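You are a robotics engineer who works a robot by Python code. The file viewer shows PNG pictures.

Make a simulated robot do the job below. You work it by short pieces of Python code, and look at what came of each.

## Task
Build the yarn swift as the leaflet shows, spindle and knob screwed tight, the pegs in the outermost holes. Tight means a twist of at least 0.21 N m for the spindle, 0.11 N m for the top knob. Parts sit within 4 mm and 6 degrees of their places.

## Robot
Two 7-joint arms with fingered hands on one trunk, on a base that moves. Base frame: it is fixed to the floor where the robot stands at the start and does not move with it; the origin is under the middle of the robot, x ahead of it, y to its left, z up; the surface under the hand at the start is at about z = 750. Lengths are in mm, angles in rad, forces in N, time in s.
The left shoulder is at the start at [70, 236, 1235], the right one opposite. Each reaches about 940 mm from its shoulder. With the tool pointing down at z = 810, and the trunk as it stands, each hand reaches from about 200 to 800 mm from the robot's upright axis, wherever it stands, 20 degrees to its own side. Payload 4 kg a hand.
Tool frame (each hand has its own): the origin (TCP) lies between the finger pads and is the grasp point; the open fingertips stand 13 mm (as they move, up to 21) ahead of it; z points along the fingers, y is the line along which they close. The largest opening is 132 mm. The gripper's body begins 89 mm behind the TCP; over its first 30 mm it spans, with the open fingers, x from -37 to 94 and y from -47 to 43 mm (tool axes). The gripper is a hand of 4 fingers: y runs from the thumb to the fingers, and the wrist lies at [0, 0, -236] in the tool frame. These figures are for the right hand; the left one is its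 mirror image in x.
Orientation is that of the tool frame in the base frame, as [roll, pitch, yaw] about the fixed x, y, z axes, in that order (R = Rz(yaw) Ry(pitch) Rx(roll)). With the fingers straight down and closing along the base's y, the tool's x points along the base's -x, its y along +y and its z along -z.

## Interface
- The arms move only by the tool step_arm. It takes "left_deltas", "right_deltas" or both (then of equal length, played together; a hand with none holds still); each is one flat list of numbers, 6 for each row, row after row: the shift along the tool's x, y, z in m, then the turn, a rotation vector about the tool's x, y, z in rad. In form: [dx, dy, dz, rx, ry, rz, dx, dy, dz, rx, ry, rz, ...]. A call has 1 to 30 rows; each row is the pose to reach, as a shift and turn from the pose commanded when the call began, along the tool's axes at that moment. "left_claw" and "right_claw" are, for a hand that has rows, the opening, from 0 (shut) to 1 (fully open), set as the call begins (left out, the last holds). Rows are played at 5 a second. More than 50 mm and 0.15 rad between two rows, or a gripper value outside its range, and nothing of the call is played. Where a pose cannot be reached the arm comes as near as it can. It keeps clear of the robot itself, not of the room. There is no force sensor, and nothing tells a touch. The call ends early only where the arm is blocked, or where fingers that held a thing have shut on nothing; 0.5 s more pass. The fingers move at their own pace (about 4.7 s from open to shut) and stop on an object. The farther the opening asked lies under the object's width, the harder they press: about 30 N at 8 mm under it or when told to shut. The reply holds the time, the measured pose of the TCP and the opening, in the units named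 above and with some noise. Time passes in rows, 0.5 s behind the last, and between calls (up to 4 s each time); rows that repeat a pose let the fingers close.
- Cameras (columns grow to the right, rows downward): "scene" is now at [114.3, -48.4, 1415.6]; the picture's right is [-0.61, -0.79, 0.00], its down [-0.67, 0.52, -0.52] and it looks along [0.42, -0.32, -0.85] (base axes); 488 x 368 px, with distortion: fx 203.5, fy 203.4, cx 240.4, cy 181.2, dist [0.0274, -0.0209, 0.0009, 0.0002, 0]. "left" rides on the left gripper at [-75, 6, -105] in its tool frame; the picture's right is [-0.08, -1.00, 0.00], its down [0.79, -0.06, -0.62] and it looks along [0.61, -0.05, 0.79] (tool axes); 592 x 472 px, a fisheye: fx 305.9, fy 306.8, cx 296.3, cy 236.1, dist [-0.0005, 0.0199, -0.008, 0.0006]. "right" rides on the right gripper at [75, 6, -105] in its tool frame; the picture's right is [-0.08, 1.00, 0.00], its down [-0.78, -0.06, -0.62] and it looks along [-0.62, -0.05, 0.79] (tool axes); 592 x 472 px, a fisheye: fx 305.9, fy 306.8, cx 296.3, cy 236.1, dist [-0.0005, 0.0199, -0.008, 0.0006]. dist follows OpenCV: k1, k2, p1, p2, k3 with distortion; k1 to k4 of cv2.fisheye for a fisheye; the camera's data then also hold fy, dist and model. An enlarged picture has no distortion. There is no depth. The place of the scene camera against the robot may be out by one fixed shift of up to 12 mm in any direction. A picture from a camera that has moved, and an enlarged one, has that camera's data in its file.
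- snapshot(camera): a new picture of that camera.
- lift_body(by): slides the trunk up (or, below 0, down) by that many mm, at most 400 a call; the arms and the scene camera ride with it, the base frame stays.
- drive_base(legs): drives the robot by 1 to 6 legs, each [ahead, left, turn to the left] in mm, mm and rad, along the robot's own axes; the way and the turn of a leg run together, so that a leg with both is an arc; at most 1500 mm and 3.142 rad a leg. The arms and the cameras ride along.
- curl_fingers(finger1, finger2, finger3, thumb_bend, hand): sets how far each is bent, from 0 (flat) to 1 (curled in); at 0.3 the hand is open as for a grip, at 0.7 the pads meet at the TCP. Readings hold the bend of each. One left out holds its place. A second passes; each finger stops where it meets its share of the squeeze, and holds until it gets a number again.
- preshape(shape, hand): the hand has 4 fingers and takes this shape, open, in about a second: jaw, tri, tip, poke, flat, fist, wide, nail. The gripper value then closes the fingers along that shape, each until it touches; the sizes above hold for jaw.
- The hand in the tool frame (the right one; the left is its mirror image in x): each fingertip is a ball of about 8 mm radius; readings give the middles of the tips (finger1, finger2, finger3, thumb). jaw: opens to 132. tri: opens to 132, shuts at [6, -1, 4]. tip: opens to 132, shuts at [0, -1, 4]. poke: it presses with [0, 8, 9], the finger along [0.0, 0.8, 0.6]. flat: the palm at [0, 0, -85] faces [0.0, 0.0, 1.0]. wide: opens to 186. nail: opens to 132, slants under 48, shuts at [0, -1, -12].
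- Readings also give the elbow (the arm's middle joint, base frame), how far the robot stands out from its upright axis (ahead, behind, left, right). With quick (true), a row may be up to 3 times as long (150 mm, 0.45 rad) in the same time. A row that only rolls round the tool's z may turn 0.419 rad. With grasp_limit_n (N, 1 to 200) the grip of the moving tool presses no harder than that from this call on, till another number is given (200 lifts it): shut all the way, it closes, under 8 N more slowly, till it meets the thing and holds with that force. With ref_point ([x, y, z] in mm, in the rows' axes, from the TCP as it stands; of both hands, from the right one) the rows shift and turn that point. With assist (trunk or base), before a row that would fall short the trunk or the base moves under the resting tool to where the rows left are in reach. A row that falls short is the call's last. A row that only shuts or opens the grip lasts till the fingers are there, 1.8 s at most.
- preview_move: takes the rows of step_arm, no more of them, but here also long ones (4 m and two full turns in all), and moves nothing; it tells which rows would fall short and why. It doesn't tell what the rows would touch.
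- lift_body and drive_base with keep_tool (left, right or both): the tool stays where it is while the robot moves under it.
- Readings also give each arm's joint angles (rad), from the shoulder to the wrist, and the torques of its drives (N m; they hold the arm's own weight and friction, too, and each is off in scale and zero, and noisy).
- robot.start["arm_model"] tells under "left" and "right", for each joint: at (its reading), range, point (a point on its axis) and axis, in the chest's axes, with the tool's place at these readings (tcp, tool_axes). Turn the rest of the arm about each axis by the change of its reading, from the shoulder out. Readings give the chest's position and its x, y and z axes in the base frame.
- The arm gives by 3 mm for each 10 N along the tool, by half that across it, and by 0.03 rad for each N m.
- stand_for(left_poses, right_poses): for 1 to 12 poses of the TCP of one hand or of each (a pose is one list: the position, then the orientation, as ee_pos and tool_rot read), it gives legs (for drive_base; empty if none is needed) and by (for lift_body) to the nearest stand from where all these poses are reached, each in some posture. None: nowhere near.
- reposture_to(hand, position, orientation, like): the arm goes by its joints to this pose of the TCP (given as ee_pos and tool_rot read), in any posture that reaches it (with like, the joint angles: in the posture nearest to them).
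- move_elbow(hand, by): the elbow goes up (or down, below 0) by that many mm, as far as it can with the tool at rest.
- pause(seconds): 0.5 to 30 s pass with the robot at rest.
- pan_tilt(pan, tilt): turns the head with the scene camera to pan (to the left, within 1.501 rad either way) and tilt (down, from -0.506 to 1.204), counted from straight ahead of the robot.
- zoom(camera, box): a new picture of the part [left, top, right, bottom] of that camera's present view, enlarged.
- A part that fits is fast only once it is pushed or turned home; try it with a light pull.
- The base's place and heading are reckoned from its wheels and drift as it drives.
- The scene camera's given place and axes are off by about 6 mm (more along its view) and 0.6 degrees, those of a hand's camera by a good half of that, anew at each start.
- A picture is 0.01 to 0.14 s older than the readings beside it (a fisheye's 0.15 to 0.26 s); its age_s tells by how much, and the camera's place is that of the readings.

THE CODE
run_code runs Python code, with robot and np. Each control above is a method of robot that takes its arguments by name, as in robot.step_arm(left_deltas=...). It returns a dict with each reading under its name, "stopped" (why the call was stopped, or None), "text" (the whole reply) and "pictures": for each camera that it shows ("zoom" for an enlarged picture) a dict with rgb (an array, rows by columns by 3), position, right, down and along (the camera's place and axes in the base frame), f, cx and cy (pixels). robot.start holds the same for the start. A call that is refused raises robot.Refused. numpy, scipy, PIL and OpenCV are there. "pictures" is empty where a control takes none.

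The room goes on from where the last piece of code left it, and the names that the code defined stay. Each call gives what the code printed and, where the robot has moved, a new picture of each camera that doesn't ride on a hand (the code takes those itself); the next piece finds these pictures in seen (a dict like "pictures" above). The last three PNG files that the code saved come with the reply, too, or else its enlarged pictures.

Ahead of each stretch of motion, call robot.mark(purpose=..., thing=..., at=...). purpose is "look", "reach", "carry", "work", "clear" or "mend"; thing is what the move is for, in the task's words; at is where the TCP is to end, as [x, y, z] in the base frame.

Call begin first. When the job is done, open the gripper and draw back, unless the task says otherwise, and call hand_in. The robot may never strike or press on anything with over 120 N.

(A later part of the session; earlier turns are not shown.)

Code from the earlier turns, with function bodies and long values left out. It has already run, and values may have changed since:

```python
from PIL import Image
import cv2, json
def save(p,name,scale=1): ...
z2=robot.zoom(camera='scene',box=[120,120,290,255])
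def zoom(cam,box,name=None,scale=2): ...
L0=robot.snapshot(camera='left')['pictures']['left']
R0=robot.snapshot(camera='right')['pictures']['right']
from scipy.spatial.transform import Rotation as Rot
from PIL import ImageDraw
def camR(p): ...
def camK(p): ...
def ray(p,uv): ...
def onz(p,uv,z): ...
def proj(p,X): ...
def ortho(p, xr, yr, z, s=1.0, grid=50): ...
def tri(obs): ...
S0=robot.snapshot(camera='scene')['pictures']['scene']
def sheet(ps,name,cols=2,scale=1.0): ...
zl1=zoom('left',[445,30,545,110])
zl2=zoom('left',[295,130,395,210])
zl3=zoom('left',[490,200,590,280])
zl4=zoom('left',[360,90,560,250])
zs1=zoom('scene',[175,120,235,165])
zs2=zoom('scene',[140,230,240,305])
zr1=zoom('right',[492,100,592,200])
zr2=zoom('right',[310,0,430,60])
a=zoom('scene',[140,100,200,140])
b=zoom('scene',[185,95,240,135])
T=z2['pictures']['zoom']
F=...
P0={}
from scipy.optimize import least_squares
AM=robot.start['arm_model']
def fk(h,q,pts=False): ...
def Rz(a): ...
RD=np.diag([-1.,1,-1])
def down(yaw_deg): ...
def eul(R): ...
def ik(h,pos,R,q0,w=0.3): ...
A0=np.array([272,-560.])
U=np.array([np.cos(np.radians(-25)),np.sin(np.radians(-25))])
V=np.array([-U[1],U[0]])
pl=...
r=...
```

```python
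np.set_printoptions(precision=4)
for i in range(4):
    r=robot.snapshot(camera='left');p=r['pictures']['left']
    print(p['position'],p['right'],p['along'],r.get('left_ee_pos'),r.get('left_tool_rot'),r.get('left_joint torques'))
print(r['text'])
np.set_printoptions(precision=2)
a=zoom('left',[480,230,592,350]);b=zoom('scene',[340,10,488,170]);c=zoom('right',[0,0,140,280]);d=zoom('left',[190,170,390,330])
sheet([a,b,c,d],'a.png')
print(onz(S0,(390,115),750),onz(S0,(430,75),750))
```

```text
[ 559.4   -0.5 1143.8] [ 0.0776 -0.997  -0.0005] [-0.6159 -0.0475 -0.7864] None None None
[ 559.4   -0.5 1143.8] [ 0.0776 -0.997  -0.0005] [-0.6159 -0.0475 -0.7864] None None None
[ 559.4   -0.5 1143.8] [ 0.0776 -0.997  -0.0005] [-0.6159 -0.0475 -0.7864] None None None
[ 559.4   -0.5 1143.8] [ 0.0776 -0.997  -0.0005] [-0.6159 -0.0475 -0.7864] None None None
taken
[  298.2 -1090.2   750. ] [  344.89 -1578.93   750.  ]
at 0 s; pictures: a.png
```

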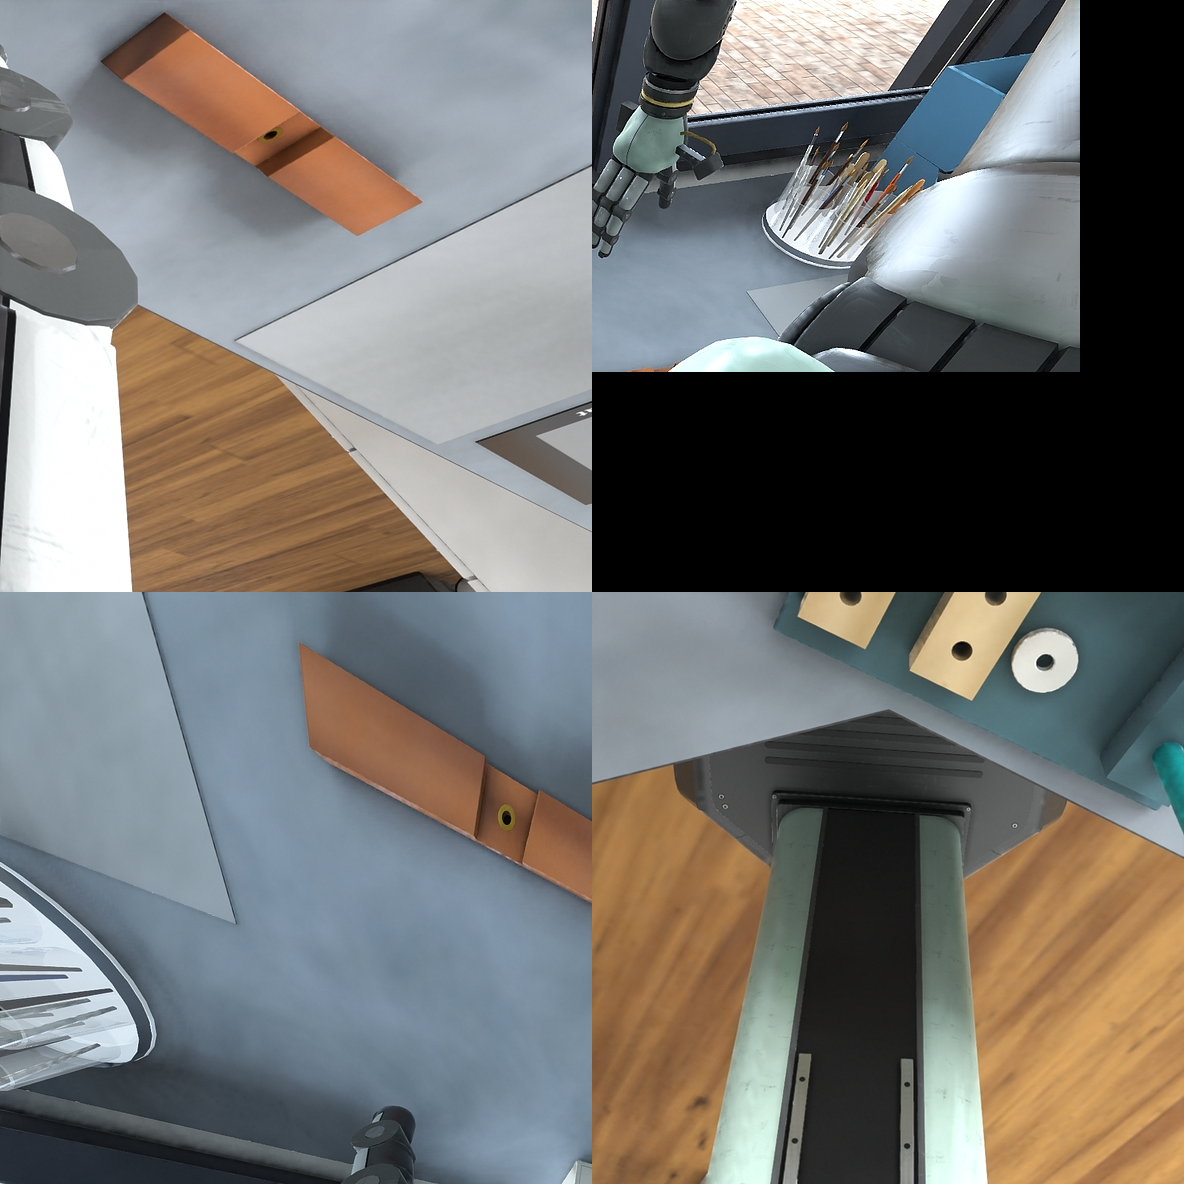

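```python
print(onz(a,[(290,385),(470,585),(420,575)],0))
th=np.radians(-44);C=20*U-270*V
d=C-np.array([2.0,0])
Vm=np.array([[np.sin(th)/th,-(1-np.cos(th))/th],[(1-np.cos(th))/th,np.sin(th)/th]])
al=np.linalg.solve(Vm,d);print(C,al)
tl=np.r_[C,0]+Rz(th)@np.array([483,-6,1037.])
robot.mark(purpose='reach',thing='stand before the base bar and the parts',at=[float(x) for x in tl])
r=robot.drive_base(legs=[[float(al[0]),float(al[1]),float(th)]])
print(r['text'])
r=robot.pan_tilt(pan=0.3,tilt=0.9)
LAST=r
print(r['text'])
```

```text
[[-1252.35 -2488.93     0.  ]
 [-2786.96 -4576.54     0.  ]
 [-2689.76 -4244.18     0.  ]]
[ -95.98 -253.16] [   4.09 -278.21]
clock: 2.5
left_ee_pos: [252.4, -585.5, 1040.9]
left_tool_rot: [-3.141, 0.0, 2.386]
left_finger_gap: 132.1
left_shape: jaw
left_bend: [0.3, 0.3, 0.3, 0.3]
left_fingertips: [[-22.9, 73.5, 5.8], [0.0, 74.0, 5.2], [23.1, 73.7, 5.6], [0.1, -76.0, 3.9]]
left_joint angles: [1.965, 0.201, -1.714, 1.688, -1.457, 0.379, -1.66]
left_joint torques: [20.88, 1.08, 6.3, -3.89, 0.06, 0.03, 0.1]
left_elbow: [377.1, -320.2, 1361.4]
right_ee_pos: [-148.4, -932.6, 1005.8]
right_tool_rot: [3.141, 0.002, 2.387]
right_finger_gap: 131.9
right_shape: jaw
right_bend: [0.3, 0.3, 0.3, 0.3]
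right_fingertips: [[23.1, 74.5, 5.5], [-0.2, 73.9, 4.6], [-22.5, 73.8, 4.8], [-0.8, -75.2, 4.1]]
right_joint angles: [-0.293, 2.089, 0.084, 1.803, -1.213, 0.419, 0.408]
right_joint torques: [9.9, 16.24, 6.1, -3.11, 0.16, 0.09, 0.0]
right_elbow: [-352.1, -743.6, 1393.4]
trunk travel left (down, up): [-714.0, 226.0]
robot x, y, heading: [-91.8, -253.1, -0.759]
stands out: [583.0, 289.0, 328.0, 621.0]
chest position: [-102.4, -255.9, 1234.5]
chest axes: [[0.7278, -0.6858, 0.0026], [0.6857, 0.7278, 0.0054], [-0.0056, -0.0021, 1.0]]
head pan, tilt: [-0.656, 1.016]
clock: 4.2
left_ee_pos: [251.5, -588.7, 1038.5]
left_tool_rot: [3.14, 0.0, 2.386]
left_finger_gap: 132.1
left_shape: jaw
left_bend: [0.3, 0.3, 0.3, 0.3]
left_fingertips: [[-22.9, 73.5, 5.8], [0.0, 74.0, 5.2], [23.1, 73.7, 5.6], [0.1, -76.0, 3.9]]
left_joint angles: [1.965, 0.199, -1.714, 1.686, -1.457, 0.379, -1.66]
left_joint torques: [21.37, 2.9, 6.82, -3.77, -0.01, -0.01, 0.13]
left_elbow: [376.4, -323.3, 1363.9]
right_ee_pos: [-150.3, -934.7, 1004.8]
right_tool_rot: [3.139, 0.001, 2.387]
right_finger_gap: 131.9
right_shape: jaw
right_bend: [0.3, 0.3, 0.3, 0.3]
right_fingertips: [[23.1, 74.5, 5.5], [-0.2, 73.9, 4.6], [-22.5, 73.8, 4.8], [-0.8, -75.2, 4.1]]
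right_joint angles: [-0.293, 2.089, 0.082, 1.801, -1.213, 0.421, 0.407]
right_joint torques: [10.73, 16.07, 5.69, -2.54, 0.03, -0.02, 0.14]
right_elbow: [-355.5, -743.1, 1391.6]
trunk travel left (down, up): [-714.0, 226.0]
robot x, y, heading: [-92.0, -253.2, -0.759]
stands out: [584.0, 289.0, 325.0, 623.0]
chest position: [-103.6, -256.6, 1236.0]
chest axes: [[0.728, -0.6856, 0.002], [0.6856, 0.728, 0.0068], [-0.0061, -0.0036, 1.0]]
head pan, tilt: [0.302, 0.901]
at 4 s; pictures: scene
```

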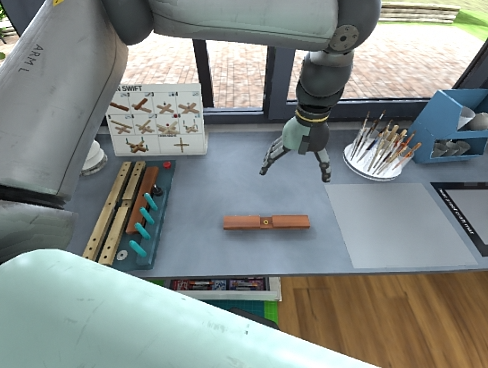

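```python
def snap(cam): 
    p=robot.snapshot(camera=cam)['pictures'][cam];p['cam']=cam;return p
def zat(cam,X,half,sp=None):
    sp=sp or snap(cam);X=np.array(X,float)
    uv=proj(sp,X);dist=np.linalg.norm(X-sp['position']);H,W=sp['rgb'].shape[:2]
    hw=max(half/dist*sp['f'],W/12*0.8);hh=hw*H/W if cam=='scene' else hw
    hw=min(hw,W/2);hh=min(hh,H/2)
    cx=np.clip(uv[0],hw,W-hw);cy=np.clip(uv[1],hh,H-hh)
    p=zoom(cam,[cx-hw,cy-hh,cx+hw,cy+hh]);p['cam']=cam;return p
def plane(p,c,e1,e2,h1,h2,s):
    # image with right = e1, up = e2, centred on c
    a=(np.arange(int(2*h1*s))+0.0)/s-h1;b=h2-(np.arange(int(2*h2*s))+0.0)/s
    A,B=np.meshgrid(a,b);X=np.array(c)+A.reshape(-1,1)*e1+B.reshape(-1,1)*e2
    uv=proj(p,X).astype(np.float32)
    return cv2.remap(np.asarray(p['rgb']),uv[:,0].reshape(A.shape),uv[:,1].reshape(A.shape),cv2.INTER_CUBIC)
def gridim(im,h1,h2,s,g):
    im=Image.fromarray(im);d=ImageDraw.Draw(im,'RGBA')
    if g:
        for a in np.arange(-(h1//g)*g,h1,g):
            x=(a+h1)*s;d.line([x,0,x,im.height],fill=(255,255,0,130 if a==0 else 50));d.text((x+2,2),'%g'%a,fill=(255,255,0))
        for b in np.arange(-(h2//g)*g,h2,g):
            y=(h2-b)*s;d.line([0,y,im.width,y],fill=(255,255,0,130 if b==0 else 50));d.text((2,y),'%g'%b,fill=(255,255,0))
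    return im
U3=np.r_[U,0];V3=np.r_[V,0];Z3=np.array([0,0,1.])
def ax(deg):
    a=np.radians(deg);return np.array([np.cos(a),np.sin(a),0]),np.array([-np.sin(a),np.cos(a),0])
def top(p,c,h1,h2,s,g=10,deg=-25):
    u,v=ax(deg);return gridim(plane(p,c,-v,u,h1,h2,s),h1,h2,s,g)
Ac=np.array([272,-560,780.])
vs={c:zat(c,Ac,170) for c in ('scene','left','right')}
sheet([top(p,Ac,180,50,4,20) for p in vs.values()],'a.png',cols=1)
L1=snap('left');R1=snap('right')
sheet([L1,R1,vs['left'],vs['right']],'b.png')
```

```text
at 4 s; pictures: a.png, b.png
```

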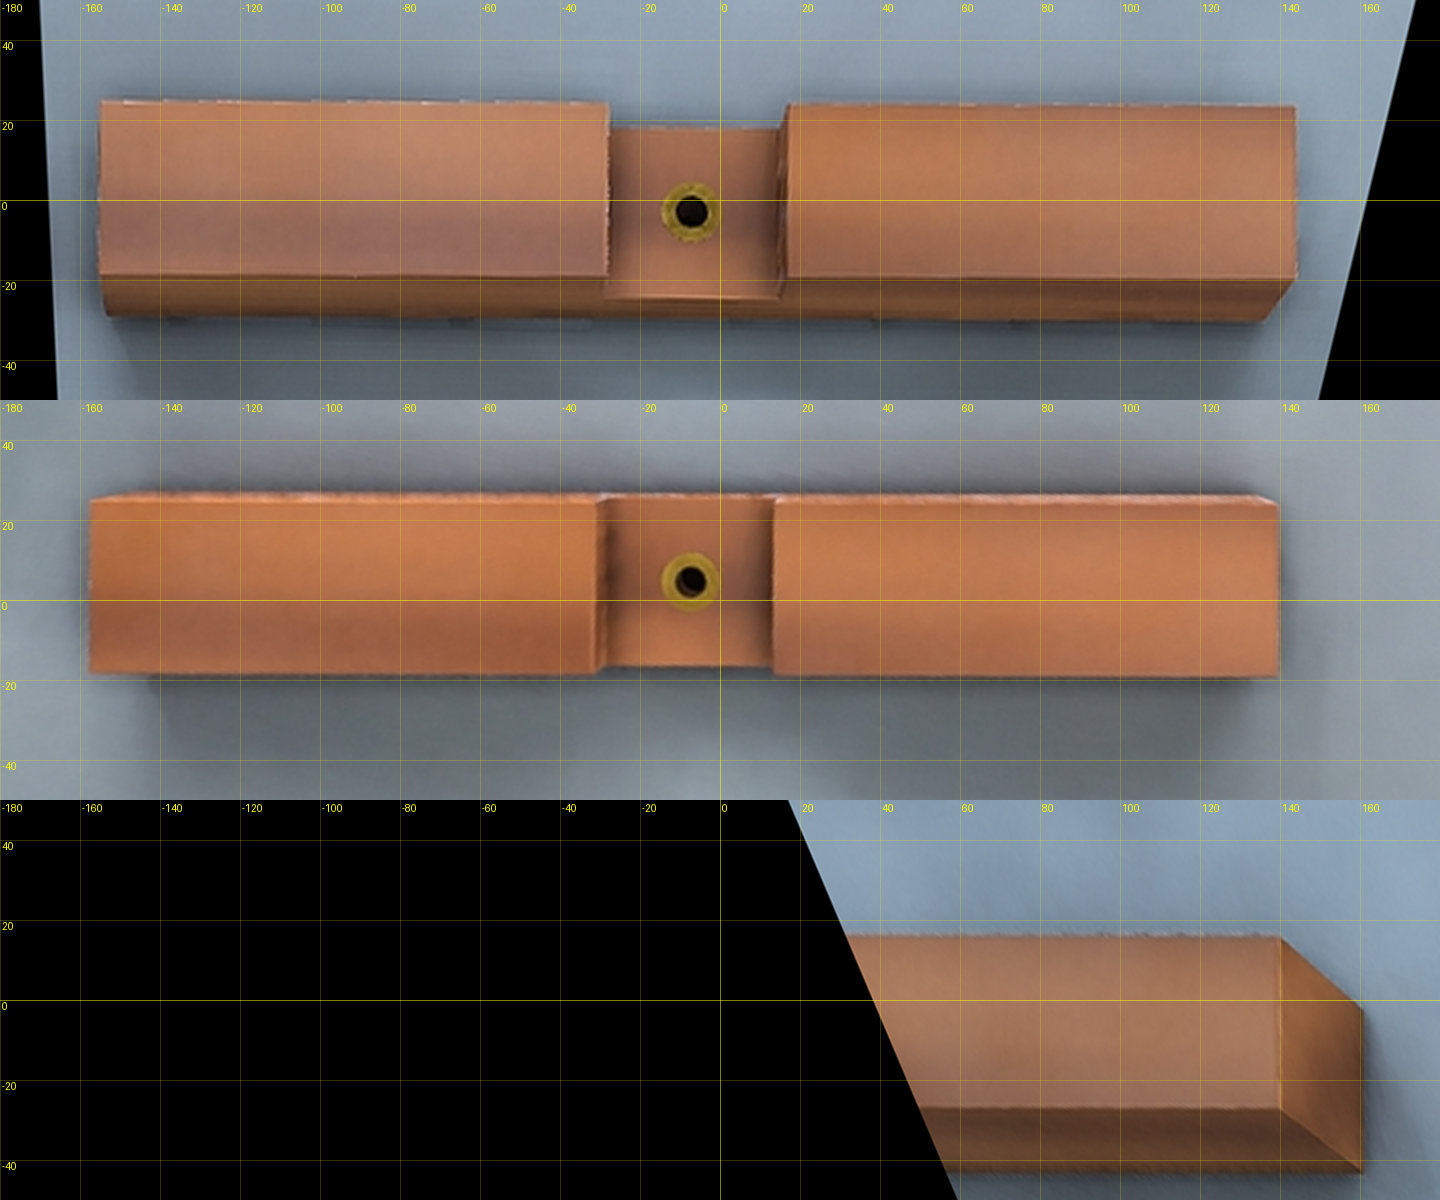

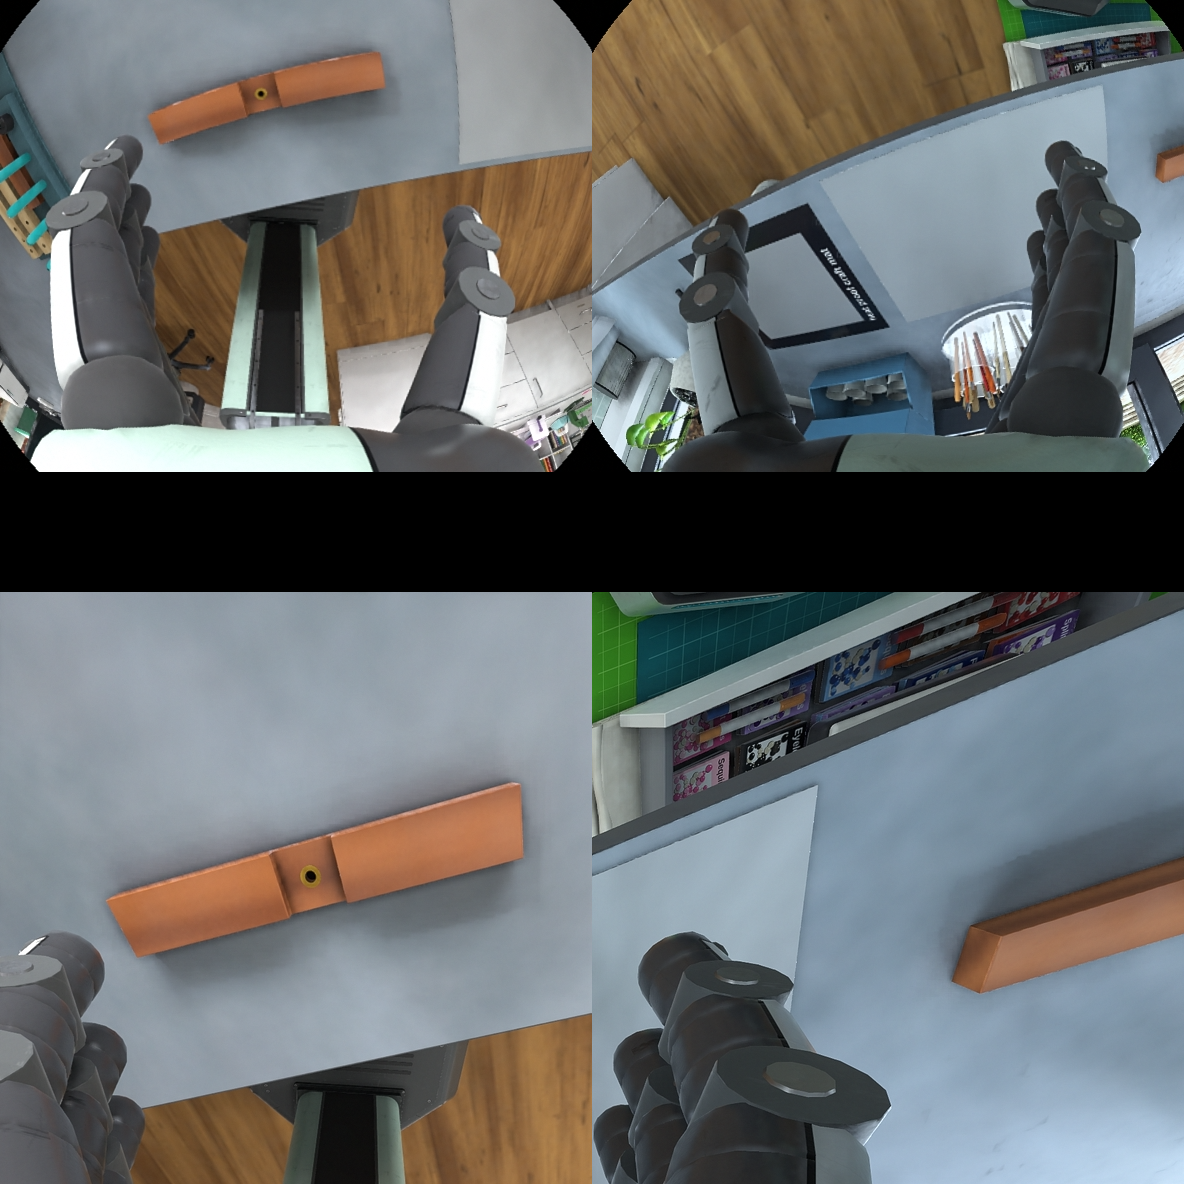

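```python
np.set_printoptions(precision=2)
S1=snap('scene')
s_t1=zat('scene',[590,-170,786],130,S1);s_t2=zat('scene',[410,-90,780],120,S1);s_kn=zat('scene',[708,-310,770],60,S1);s_A=zat('scene',Ac,60,S1);l_A=zat('left',Ac,50,L1)
top(s_t1,[575,-184,786],150,90,4,10,-23).save('a.png')
top(s_t2,[410,-90,780],150,90,4,10,-23).save('b.png')
sheet([s_t1,s_t2,s_A,l_A],'c.png')
def tcp(r,h): return np.array(r[h+'_ee_pos'],float),Rot.from_euler('xyz',r[h+'_tool_rot']).as_matrix()
for r,p,h in ((robot.start,L0,'left'),(LAST,L1,'left'),(robot.start,R0,'right'),(LAST,R1,'right')):
    t,R=tcp(r,h);print(h,R.T@(p['position']-t),np.degrees(eul(R.T@camR(p))))
    pc,Rc=fk(h,r[h+'_joint angles']);Rch=np.array(r['chest axes']).T;print('   fk-ee',Rch@pc+r['chest position']-t)
```

```text
left [ -73.98    5.78 -106.57] [-38.1    0.01 -94.54]
   fk-ee [-1.19  1.78  1.42]
left [ -73.98    6.81 -106.89] [-38.06  -0.07 -94.51]
   fk-ee [-1.01  2.05  2.82]
right [  76.21    5.72 -104.14] [-38.16   0.    94.48]
   fk-ee [-1.95  0.36  2.02]
right [  73.57    6.22 -104.66] [-37.99  -0.06  94.41]
   fk-ee [-0.29  2.14  2.32]
at 4 s; pictures: a.png, b.png, c.png
```

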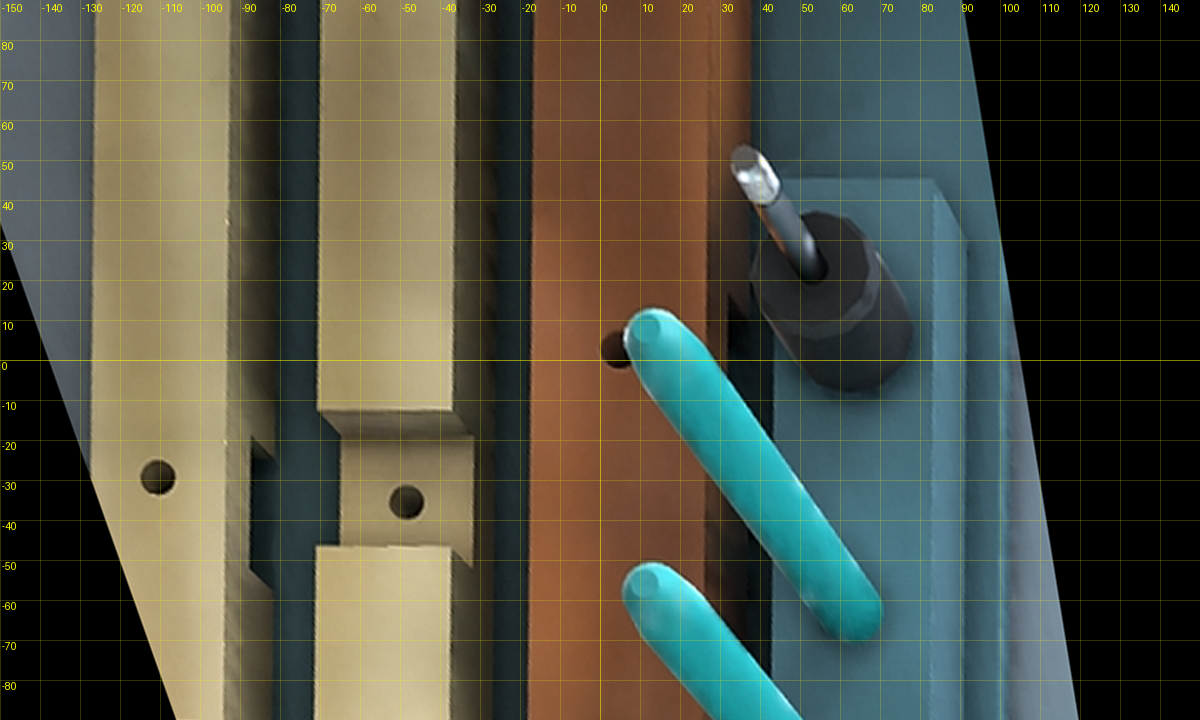

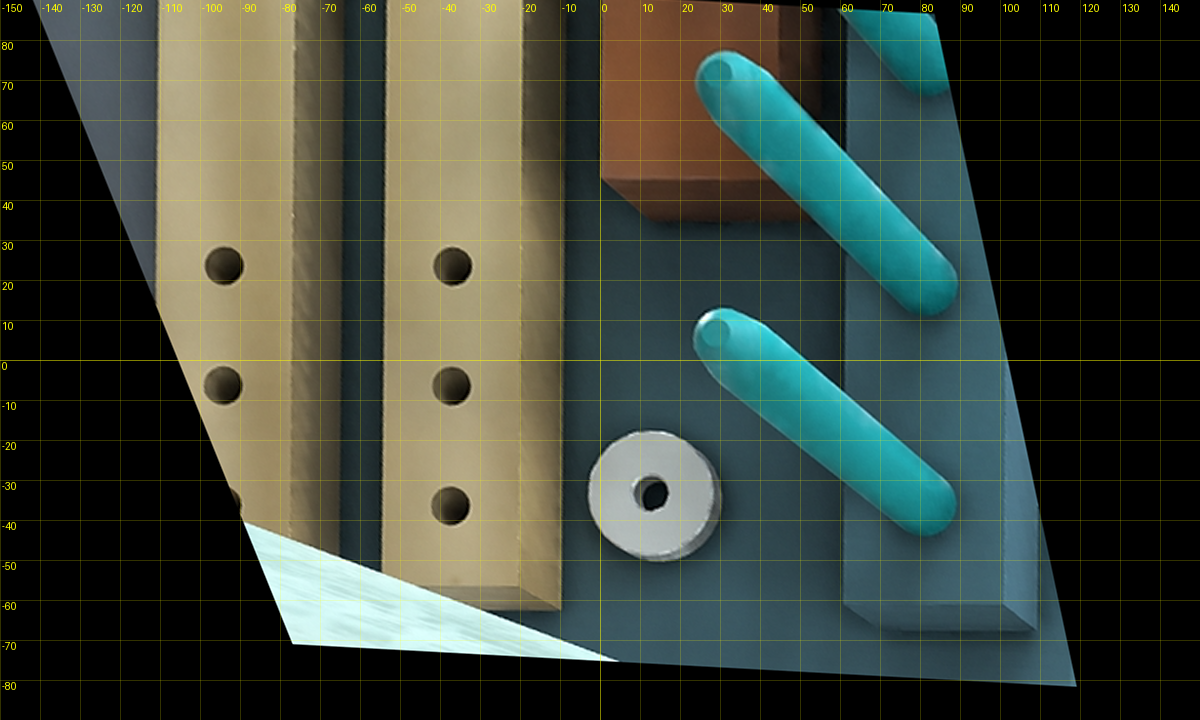

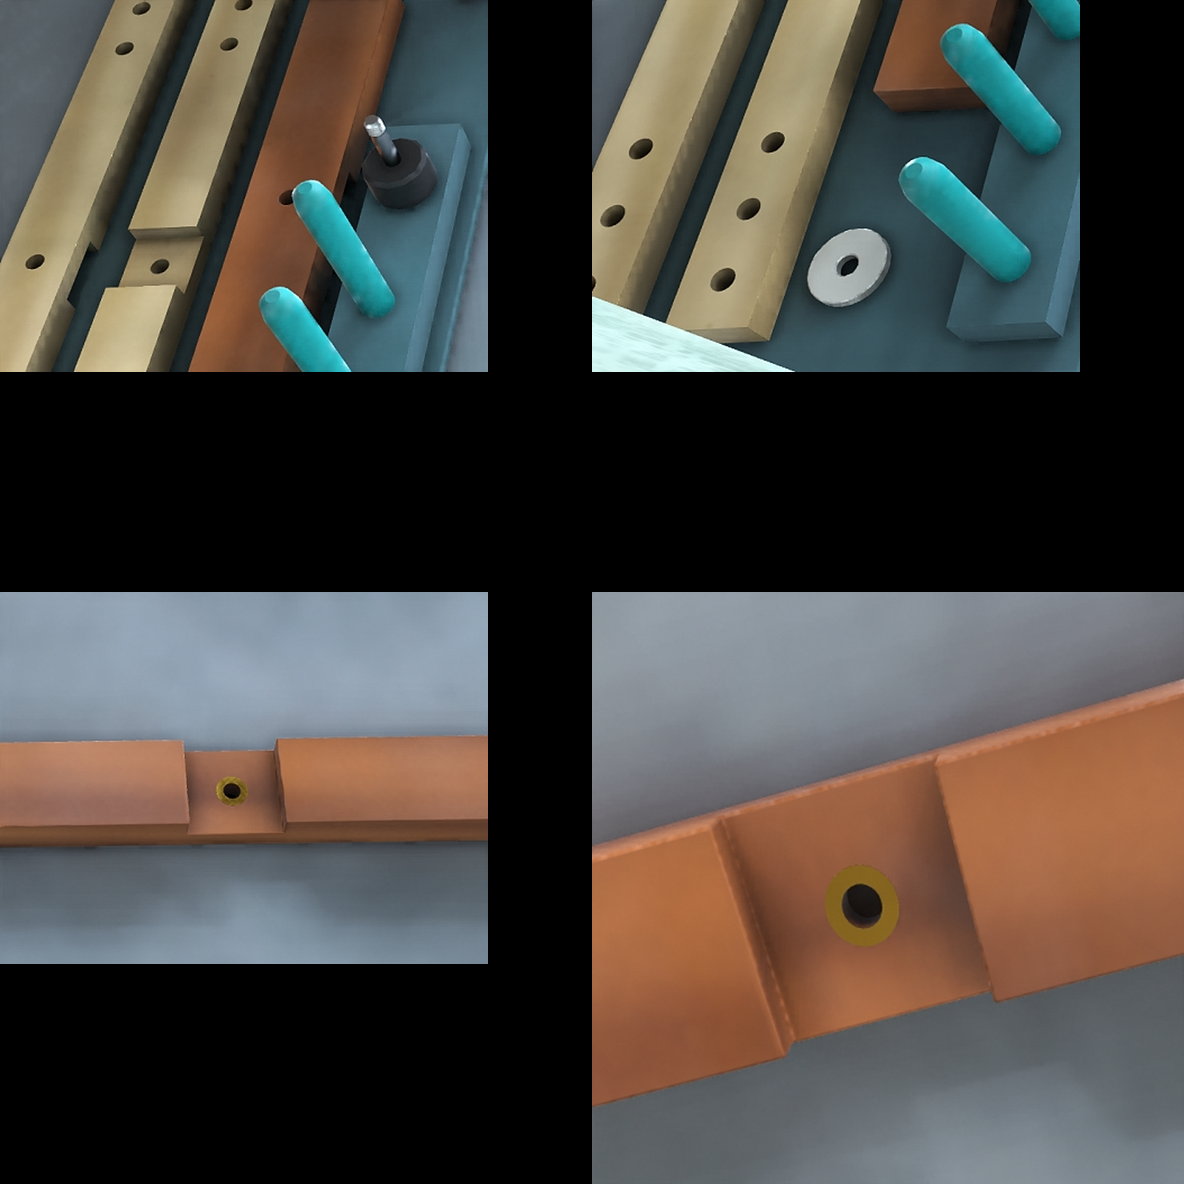

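```python
from scipy.spatial.transform import Slerp
MT={'left':(np.array([-75,5.9,-105.]),Rot.from_euler('xyz',[-38.07,0,-94.5],degrees=True).as_matrix()),
    'right':(np.array([75,5.9,-105.]),Rot.from_euler('xyz',[-38.07,0,94.5],degrees=True).as_matrix())}
def handfrom(p):
    t,R=MT[p['cam']];Rh=camR(p)@R.T;return np.array(p['position'])-Rh@t,Rh
def hp(h): return handfrom(snap(h))
CMD={h:hp(h) for h in ('left','right')}
LOG=[]
def dense(start,wps,blend=0.0):
    # polyline through the waypoints, corners rounded over about blend mm
    P=[start]+list(wps);pos=[];rot=[]
    for (p0,R0_),(p1,R1_) in zip(P[:-1],P[1:]):
        rv=Rot.from_matrix(R1_@R0_.T).as_rotvec();n=max(2,int(max(np.linalg.norm(np.array(p1)-p0),np.linalg.norm(rv)*300)*2))
        for s in np.arange(n)/n: pos.append(p0+(np.array(p1)-p0)*s)
        rot+=list(Rot.from_rotvec(np.outer(np.arange(n)/n,rv)).as_matrix()@R0_)
    pos.append(np.array(P[-1][0],float));rot.append(P[-1][1]);pos=np.array(pos)
    if blend>0:
        k=int(blend*2);out=pos.copy();N=len(pos)
        for i in range(N):
            m=min(k,i,N-1-i);out[i]=pos[i-m:i+m+1].mean(0)
        pos=out
    return pos,np.array(rot)
def cost(pos,rot,v,w):
    dp=np.linalg.norm(np.diff(pos,axis=0),axis=1);da=Rot.from_matrix(rot[1:]@rot[:-1].transpose(0,2,1)).magnitude()
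    return np.r_[0,np.cumsum(np.maximum(dp/v,da/w)+1e-9)]
def profile(n):
    w=np.ones(n)
    if n>=5: w[0]=w[-1]=0.35;w[1]=w[-2]=0.75
    elif n>=3: w[0]=w[-1]=0.6
    return w
def plan(goals,v=42,w=0.13,blend=0,n=None):
    D={h:dense(CMD[h],g,blend) for h,g in goals.items()};Cs={h:cost(*D[h],v,w) for h in D}
    tot=max(c[-1] for c in Cs.values());m=n or 1
    while profile(m).sum()<tot-1e-3: m+=1
    s=np.cumsum(profile(m))/profile(m).sum();out={}
    for h in D:
        pos,rot=D[h];c=Cs[h];t=np.minimum(s*c[-1],c[-1])
        Pp=np.array([np.interp(t,c,pos[:,k]) for k in range(3)]).T;Rr=Slerp(c,Rot.from_matrix(rot))(t).as_matrix()
        out[h]=list(zip(Pp,Rr))
    return out
def deltas(h,rows):
    p0,R0_=CMD[h];o=[]
    for p,R in rows: o+=list(R0_.T@(p-p0)/1000)+list(Rot.from_matrix(R0_.T@R).as_rotvec())
    return [float(x) for x in o]
def preview(rows):
    print(robot.preview_move(**{h+'_deltas':deltas(h,r[:30]) for h,r in rows.items()})['text'])
def report(r,hs):
    for h in hs:
        p,R=hp(h);LOG.append((h,CMD[h],(p,R),{k:v for k,v in r.items() if k!='pictures'}))
        print(h,'at',p,'err',p-CMD[h][0],'rot err deg',np.degrees(Rot.from_matrix(R@CMD[h][1].T).as_rotvec()),'gap',r[h+'_finger_gap'])
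        print('   q',r[h+'_joint angles'],'tq',r[h+'_joint torques']);print('   tips',r[h+'_fingertips'])
def play(rows,claw={},quiet=False,**kw):
    global LAST
    n=len(next(iter(rows.values())))
    for i in range(0,n,30):
        a={h+'_deltas':deltas(h,r[i:i+30]) for h,r in rows.items()}
        if i==0: a.update({h+'_claw':float(np.clip(c/132,0,1)) for h,c in claw.items()})
        r=robot.step_arm(**a,**kw);LAST=r
        for h in rows: CMD[h]=rows[h][min(i+29,n-1)]
        if r['stopped']:
            print('STOPPED',r['stopped']);print(r['text']);break
    if not quiet: report(r,rows)
    return r
def go(goals,claw={},v=42,w=0.13,blend=0,n=None,**kw): return play(plan(goals,v,w,blend,n),claw,**kw)
ut,vt=ax(-23.4)
B2=np.array([575,-184,780.])-4*vt
g=B2+58*ut;g[2]=925
rows=plan({'left':[(g,down(-23.4))]})
print(len(rows['left']));preview(rows)
robot.mark(purpose='reach',thing='second base bar',at=[float(g[0]),float(g[1]),783.])
r=play(rows,{'left':54});print(r['text'])
```

```text
15
every row is in reach
left fingertips at the last pose, as now bent (base frame): [[679.0, -152.0, 916.0], [658.0, -143.0, 916.0], [637.0, -134.0, 917.0], [598.0, -281.0, 918.0]]
left at [ 627.77 -213.22  921.16] err [ 1.12 -2.51 -3.84] rot err deg [ 0.21  0.06 -0.11] gap 53.8
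   q [2.093, 1.126, -2.367, 1.466, -1.283, 0.253, -2.508] tq [16.42, -10.57, 5.67, -2.96, -0.05, 0.0, 0.14]
   tips [[-23.4, 34.7, 4.9], [-0.3, 35.0, 5.6], [22.4, 35.6, 5.1], [0.3, -37.0, 3.6]]
clock: 8.1
left_ee_pos: [627.7, -212.3, 921.4]
left_tool_rot: [3.139, -0.003, 2.733]
left_finger_gap: 53.8
left_shape: jaw
left_bend: [0.54, 0.54, 0.54, 0.54]
left_fingertips: [[-23.4, 34.7, 4.9], [-0.3, 35.0, 5.6], [22.4, 35.6, 5.1], [0.3, -37.0, 3.6]]
left_joint angles: [2.093, 1.126, -2.367, 1.466, -1.283, 0.253, -2.508]
left_joint torques: [16.42, -10.57, 5.67, -2.96, -0.05, 0.0, 0.14]
left_elbow: [439.0, -14.6, 1300.0]
right_ee_pos: [-150.2, -934.6, 1004.9]
right_tool_rot: [3.139, 0.001, 2.387]
right_finger_gap: 131.9
right_shape: jaw
right_bend: [0.3, 0.3, 0.3, 0.3]
right_fingertips: [[23.1, 74.5, 5.5], [-0.2, 73.9, 4.6], [-22.5, 73.8, 4.8], [-0.8, -75.2, 4.1]]
right_joint angles: [-0.298, 2.089, 0.082, 1.794, -1.211, 0.422, 0.401]
right_joint torques: [9.97, 16.82, 5.66, -2.97, 0.12, 0.03, 0.04]
right_elbow: [-354.4, -745.4, 1392.1]
left joints allow a turn about the tool's z of: [0.524, -5.585]
trunk travel left (down, up): [-714.0, 226.0]
robot x, y, heading: [-92.0, -253.2, -0.759]
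stands out: [597.0, 289.0, 607.0, 620.0]
chest position: [-101.4, -253.8, 1234.5]
chest axes: [[0.728, -0.6855, 0.0024], [0.6855, 0.728, 0.0052], [-0.0053, -0.0021, 1.0]]
head pan, tilt: [0.302, 0.901]
at 8 s; pictures: scene
```

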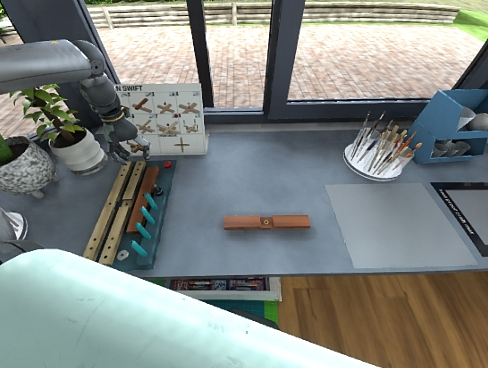

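```python
L2=snap('left');S2=snap('scene')
print(S1['position'],S2['position'])
l2a=zat('left',B2-25*vt,70,L2);l2b=zat('left',[582,-92,775],70,L2);l2c=zat('left',[410,-70,775],90,L2);l2d=zat('left',[430,-190,840],110,L2)
s_h=zat('scene',hp('left')[0]+[0,0,50],120,S2)
sheet([L2,l2a,l2b,l2c,l2d,s_h],'a.png',cols=3)
top(l2a,B2,100,90,6,10,-23.4).save('b.png')
```

```text
[   9.9 -329.5 1426.4] [  11.  -327.3 1426.5]
at 8 s; pictures: a.png, b.png
```

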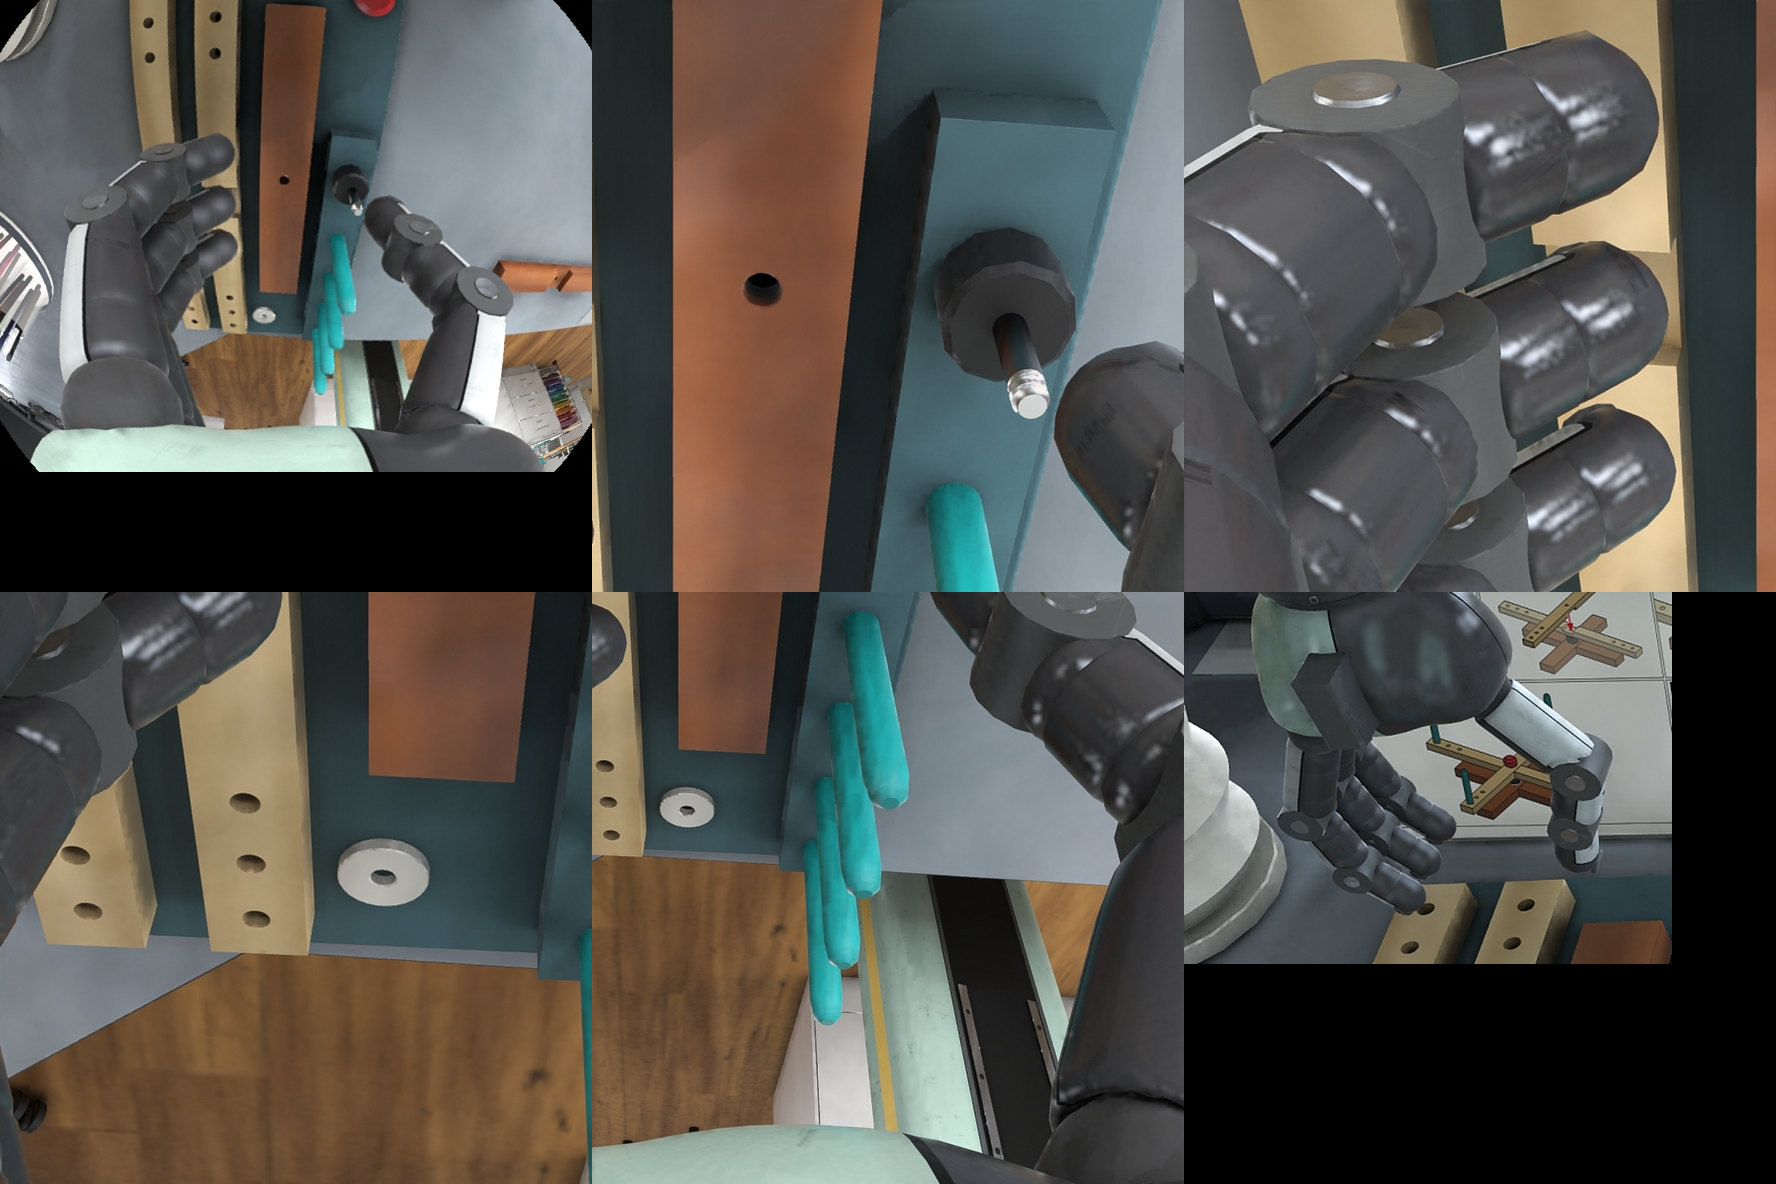

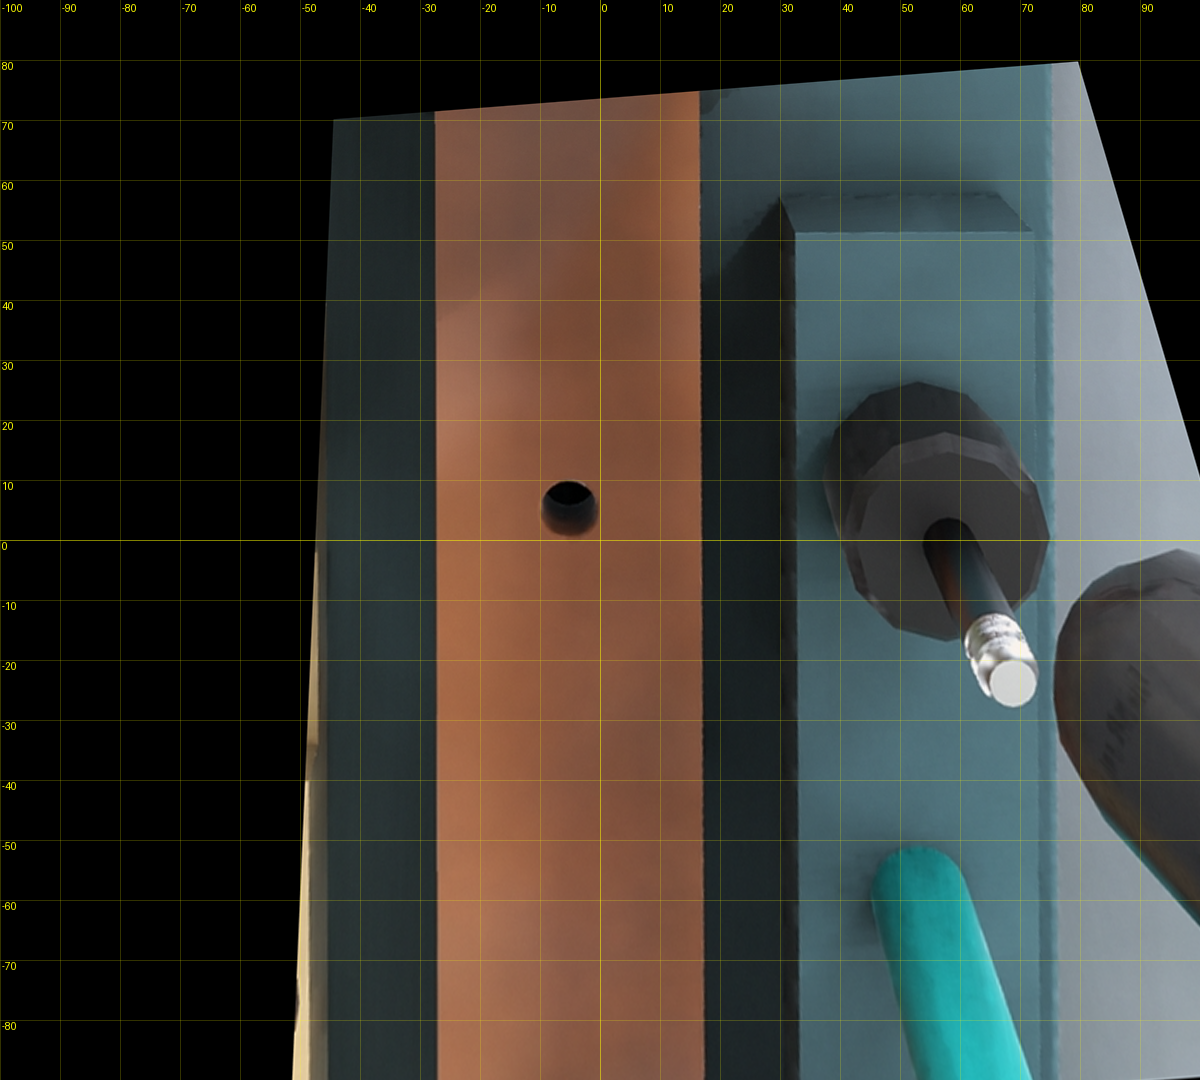

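```python
def totool(p,uv,axis,val):
    t,R=handfrom(p);o=R.T@(p['position']-t);d=ray(p,uv)@R
    return o+d*((val-o[axis])/d[:,axis])[:,None]
print('distal joint',totool(l2b,[(171,88)],0,-33),totool(l2b,[(171,88)],0,-35),'mid',totool(L2,[(95,202)],0,-35),'tip',totool(l2b,[(395,122)],0,-23))
print('f2 joint',totool(l2b,[(225,325)],0,-11),'tip',totool(l2b,[(418,310)],0,0),'f3',totool(l2b,[(430,470)],0,23))
print('thumb',totool(L2,[(420,227),(486,288)],0,-11),totool(l2a,[(535,415)],0,0))
from scipy.ndimage import map_coordinates, gaussian_filter
def circ(p,c,r,search=2.5,sign=0,arc=None,show=None,fixr=False):
    # fit a level circle near c (radius r); returns centre on that level, radius, rms
    c=np.array(c,float).copy();img=gaussian_filter(np.asarray(p['rgb']).astype(float),(0.6,0.6,0))
    an=np.radians(np.arange(0,360,5) if arc is None else np.arange(arc[0],arc[1],4));dirs=np.c_[np.cos(an),np.sin(an),0*an]
    for it,se in enumerate((search,min(search,1.0),min(search,0.7))):
        rs=np.linspace(max(r-se,0.3),r+se,61)
        X=c+dirs[:,None,:]*rs[None,:,None];uv=proj(p,X.reshape(-1,3))
        I=np.stack([map_coordinates(img[:,:,k],[uv[:,1],uv[:,0]],order=3,mode='nearest') for k in range(3)],-1).reshape(len(an),len(rs),3)
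        G=np.gradient(I,axis=1);G=np.linalg.norm(G,axis=2) if sign==0 else sign*G.sum(2)
        E=c[:2]+dirs[:,:2]*rs[G.argmax(1)][:,None]
        s=least_squares(lambda x:np.linalg.norm(E-x[:2],axis=1)-(r if fixr else x[2]),[c[0],c[1],r],loss='cauchy',f_scale=0.15)
        c[:2]=s.x[:2];r=r if fixr else s.x[2]
    if show is not None:
        h=max(r*1.8,8);sc=110/h;im=top(p,c,h,h,sc,0);d=ImageDraw.Draw(im);d.ellipse([110-r*sc,110-r*sc,110+r*sc,110+r*sc],outline=(255,0,255));d.text((2,2),p.get('cam','')+' r%.2f'%r,fill=(255,255,0));show.append(im)
    return c,r,float(np.median(np.abs(s.fun)))
def findc(p,c,r,reach=8,sign=1):
    s=4;h=reach+r+3;u,v=ax(-25);im=plane(p,c,-v,u,h,h,s).astype(np.float32).sum(2)
    k=int((r+2.5)*s);yy,xx=np.mgrid[-k:k+1,-k:k+1];rr=np.hypot(xx,yy)/s
    o=(rr>r)&(rr<r+2);i=(rr<=r)&(rr>r-2);K=(o/o.sum()-i/i.sum()).astype(np.float32)*sign
    m=cv2.matchTemplate(im,K,cv2.TM_CCORR);y,x=np.unravel_index(m.argmax(),m.shape)
    return np.array(c)+((x+k)/s-h)*(-v)+(h-(y+k)/s)*u
OBS=[]
def see(name,p,c,r,show,sign=1,reach=8,**kw):
    c1,r1,e=circ(p,findc(p,c,r,reach,sign) if reach else c,r,1.2,sign,show=show,**kw)
    OBS.append((name,p,proj(p,c1)));print(name,p['cam'],c1,round(r1,2),round(e,2));return c1
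sh=[]
see('ins',l_A,[277,-555,762],4,sh);see('ins',s_A,[277,-555,762],4,sh)
see('b2',l2a,B2+5*ut+5*vt,4.6,sh)
c0=np.array([410,-90,778.])
for nm,a,b in (('a1h3',24,37),('a1h2',-6,37),('a1h1',-36,37),('a2h2',-6,94)):
    see(nm,s_t2,c0+a*ut+b*vt,4.7,sh);see(nm,l2c,c0+(a+2)*ut+(b+4)*vt,4.7,sh,reach=10)
see('wa',s_t2,onz(s_t2,(256,265),760),16,sh,-1);see('wa',l2c,onz(l2c,(383,285),760),16,sh,-1)
see('sptop',l2a,onz(l2a,(440,403),835),3,sh,-1,reach=0);see('sptop',s_t1,onz(s_t1,(372,122),835),3,sh,0,reach=0)
l2e=zat('left',[277,-555,762],60,L2)
see('ins',l2e,[277,-555,762],4,sh,reach=14)
sheet(sh,'a.png',cols=6)
for nm in dict.fromkeys(o[0] for o in OBS):
    ob=[(p,uv) for n,p,uv in OBS if n==nm]
    if len(ob)>1: print(nm,*tri(ob))
```

```text
distal joint [[-33.    51.78  -5.18]] [[-35.    49.59  -9.93]] mid [[-35.    56.95 -44.4 ]] tip [[-23.    36.57  13.86]]
f2 joint [[-11.    49.15 -10.61]] tip [[ 0.   35.42 11.59]] f3 [[23.   35.06  8.55]]
thumb [[-11.   -48.5  -12.24]
 [-11.   -64.02 -45.15]] [[  0.   -40.95  11.  ]]
ins left [ 277.58 -551.33  762.  ] 4.13 0.02
ins scene [ 279.7  -558.44  762.  ] 4.09 0.03
b2 left [ 580.28 -184.96  780.  ] 4.65 0.08
a1h3 scene [447.43 -64.35 778.  ] 4.8 0.03
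a1h3 left [447.69 -61.56 778.  ] 4.83 0.03
a1h2 scene [419.9  -52.39 778.  ] 4.8 0.02
a1h2 left [419.67 -49.53 778.  ] 4.82 0.04
a1h1 scene [392.35 -40.38 778.  ] 4.82 0.02
a1h1 left [391.55 -37.43 778.  ] 4.83 0.05
a2h2 scene [442.42   0.32 778.  ] 4.82 0.02
a2h2 left [442.26   3.06 778.  ] 4.83 0.02
wa scene [385.79 -81.16 760.  ] 16.13 0.05
wa left [377.19 -77.08 760.  ] 16.48 0.12
sptop left [ 563.31 -240.58  835.  ] 3.01 0.02
sptop scene [ 559.9  -244.22  835.  ] 4.11 0.16
ins left [ 273.09 -557.88  762.  ] 4.13 0.06
ins [ 278.   -554.33  766.38] [2.0, 2.5, 1.2]
a1h3 [448.03 -63.02 777.96] [1.2, 1.2]
a1h2 [420.34 -51.17 778.2 ] [1.2, 1.2]
a1h1 [392.63 -39.3  778.46] [1.2, 1.2]
a2h2 [442.89   1.37 778.24] [1.1, 1.1]
wa [383.53 -81.55 764.83] [1.3, 1.3]
sptop [ 561.93 -242.24  832.74] [1.7, 1.7]
at 8 s; pictures: a.png
```

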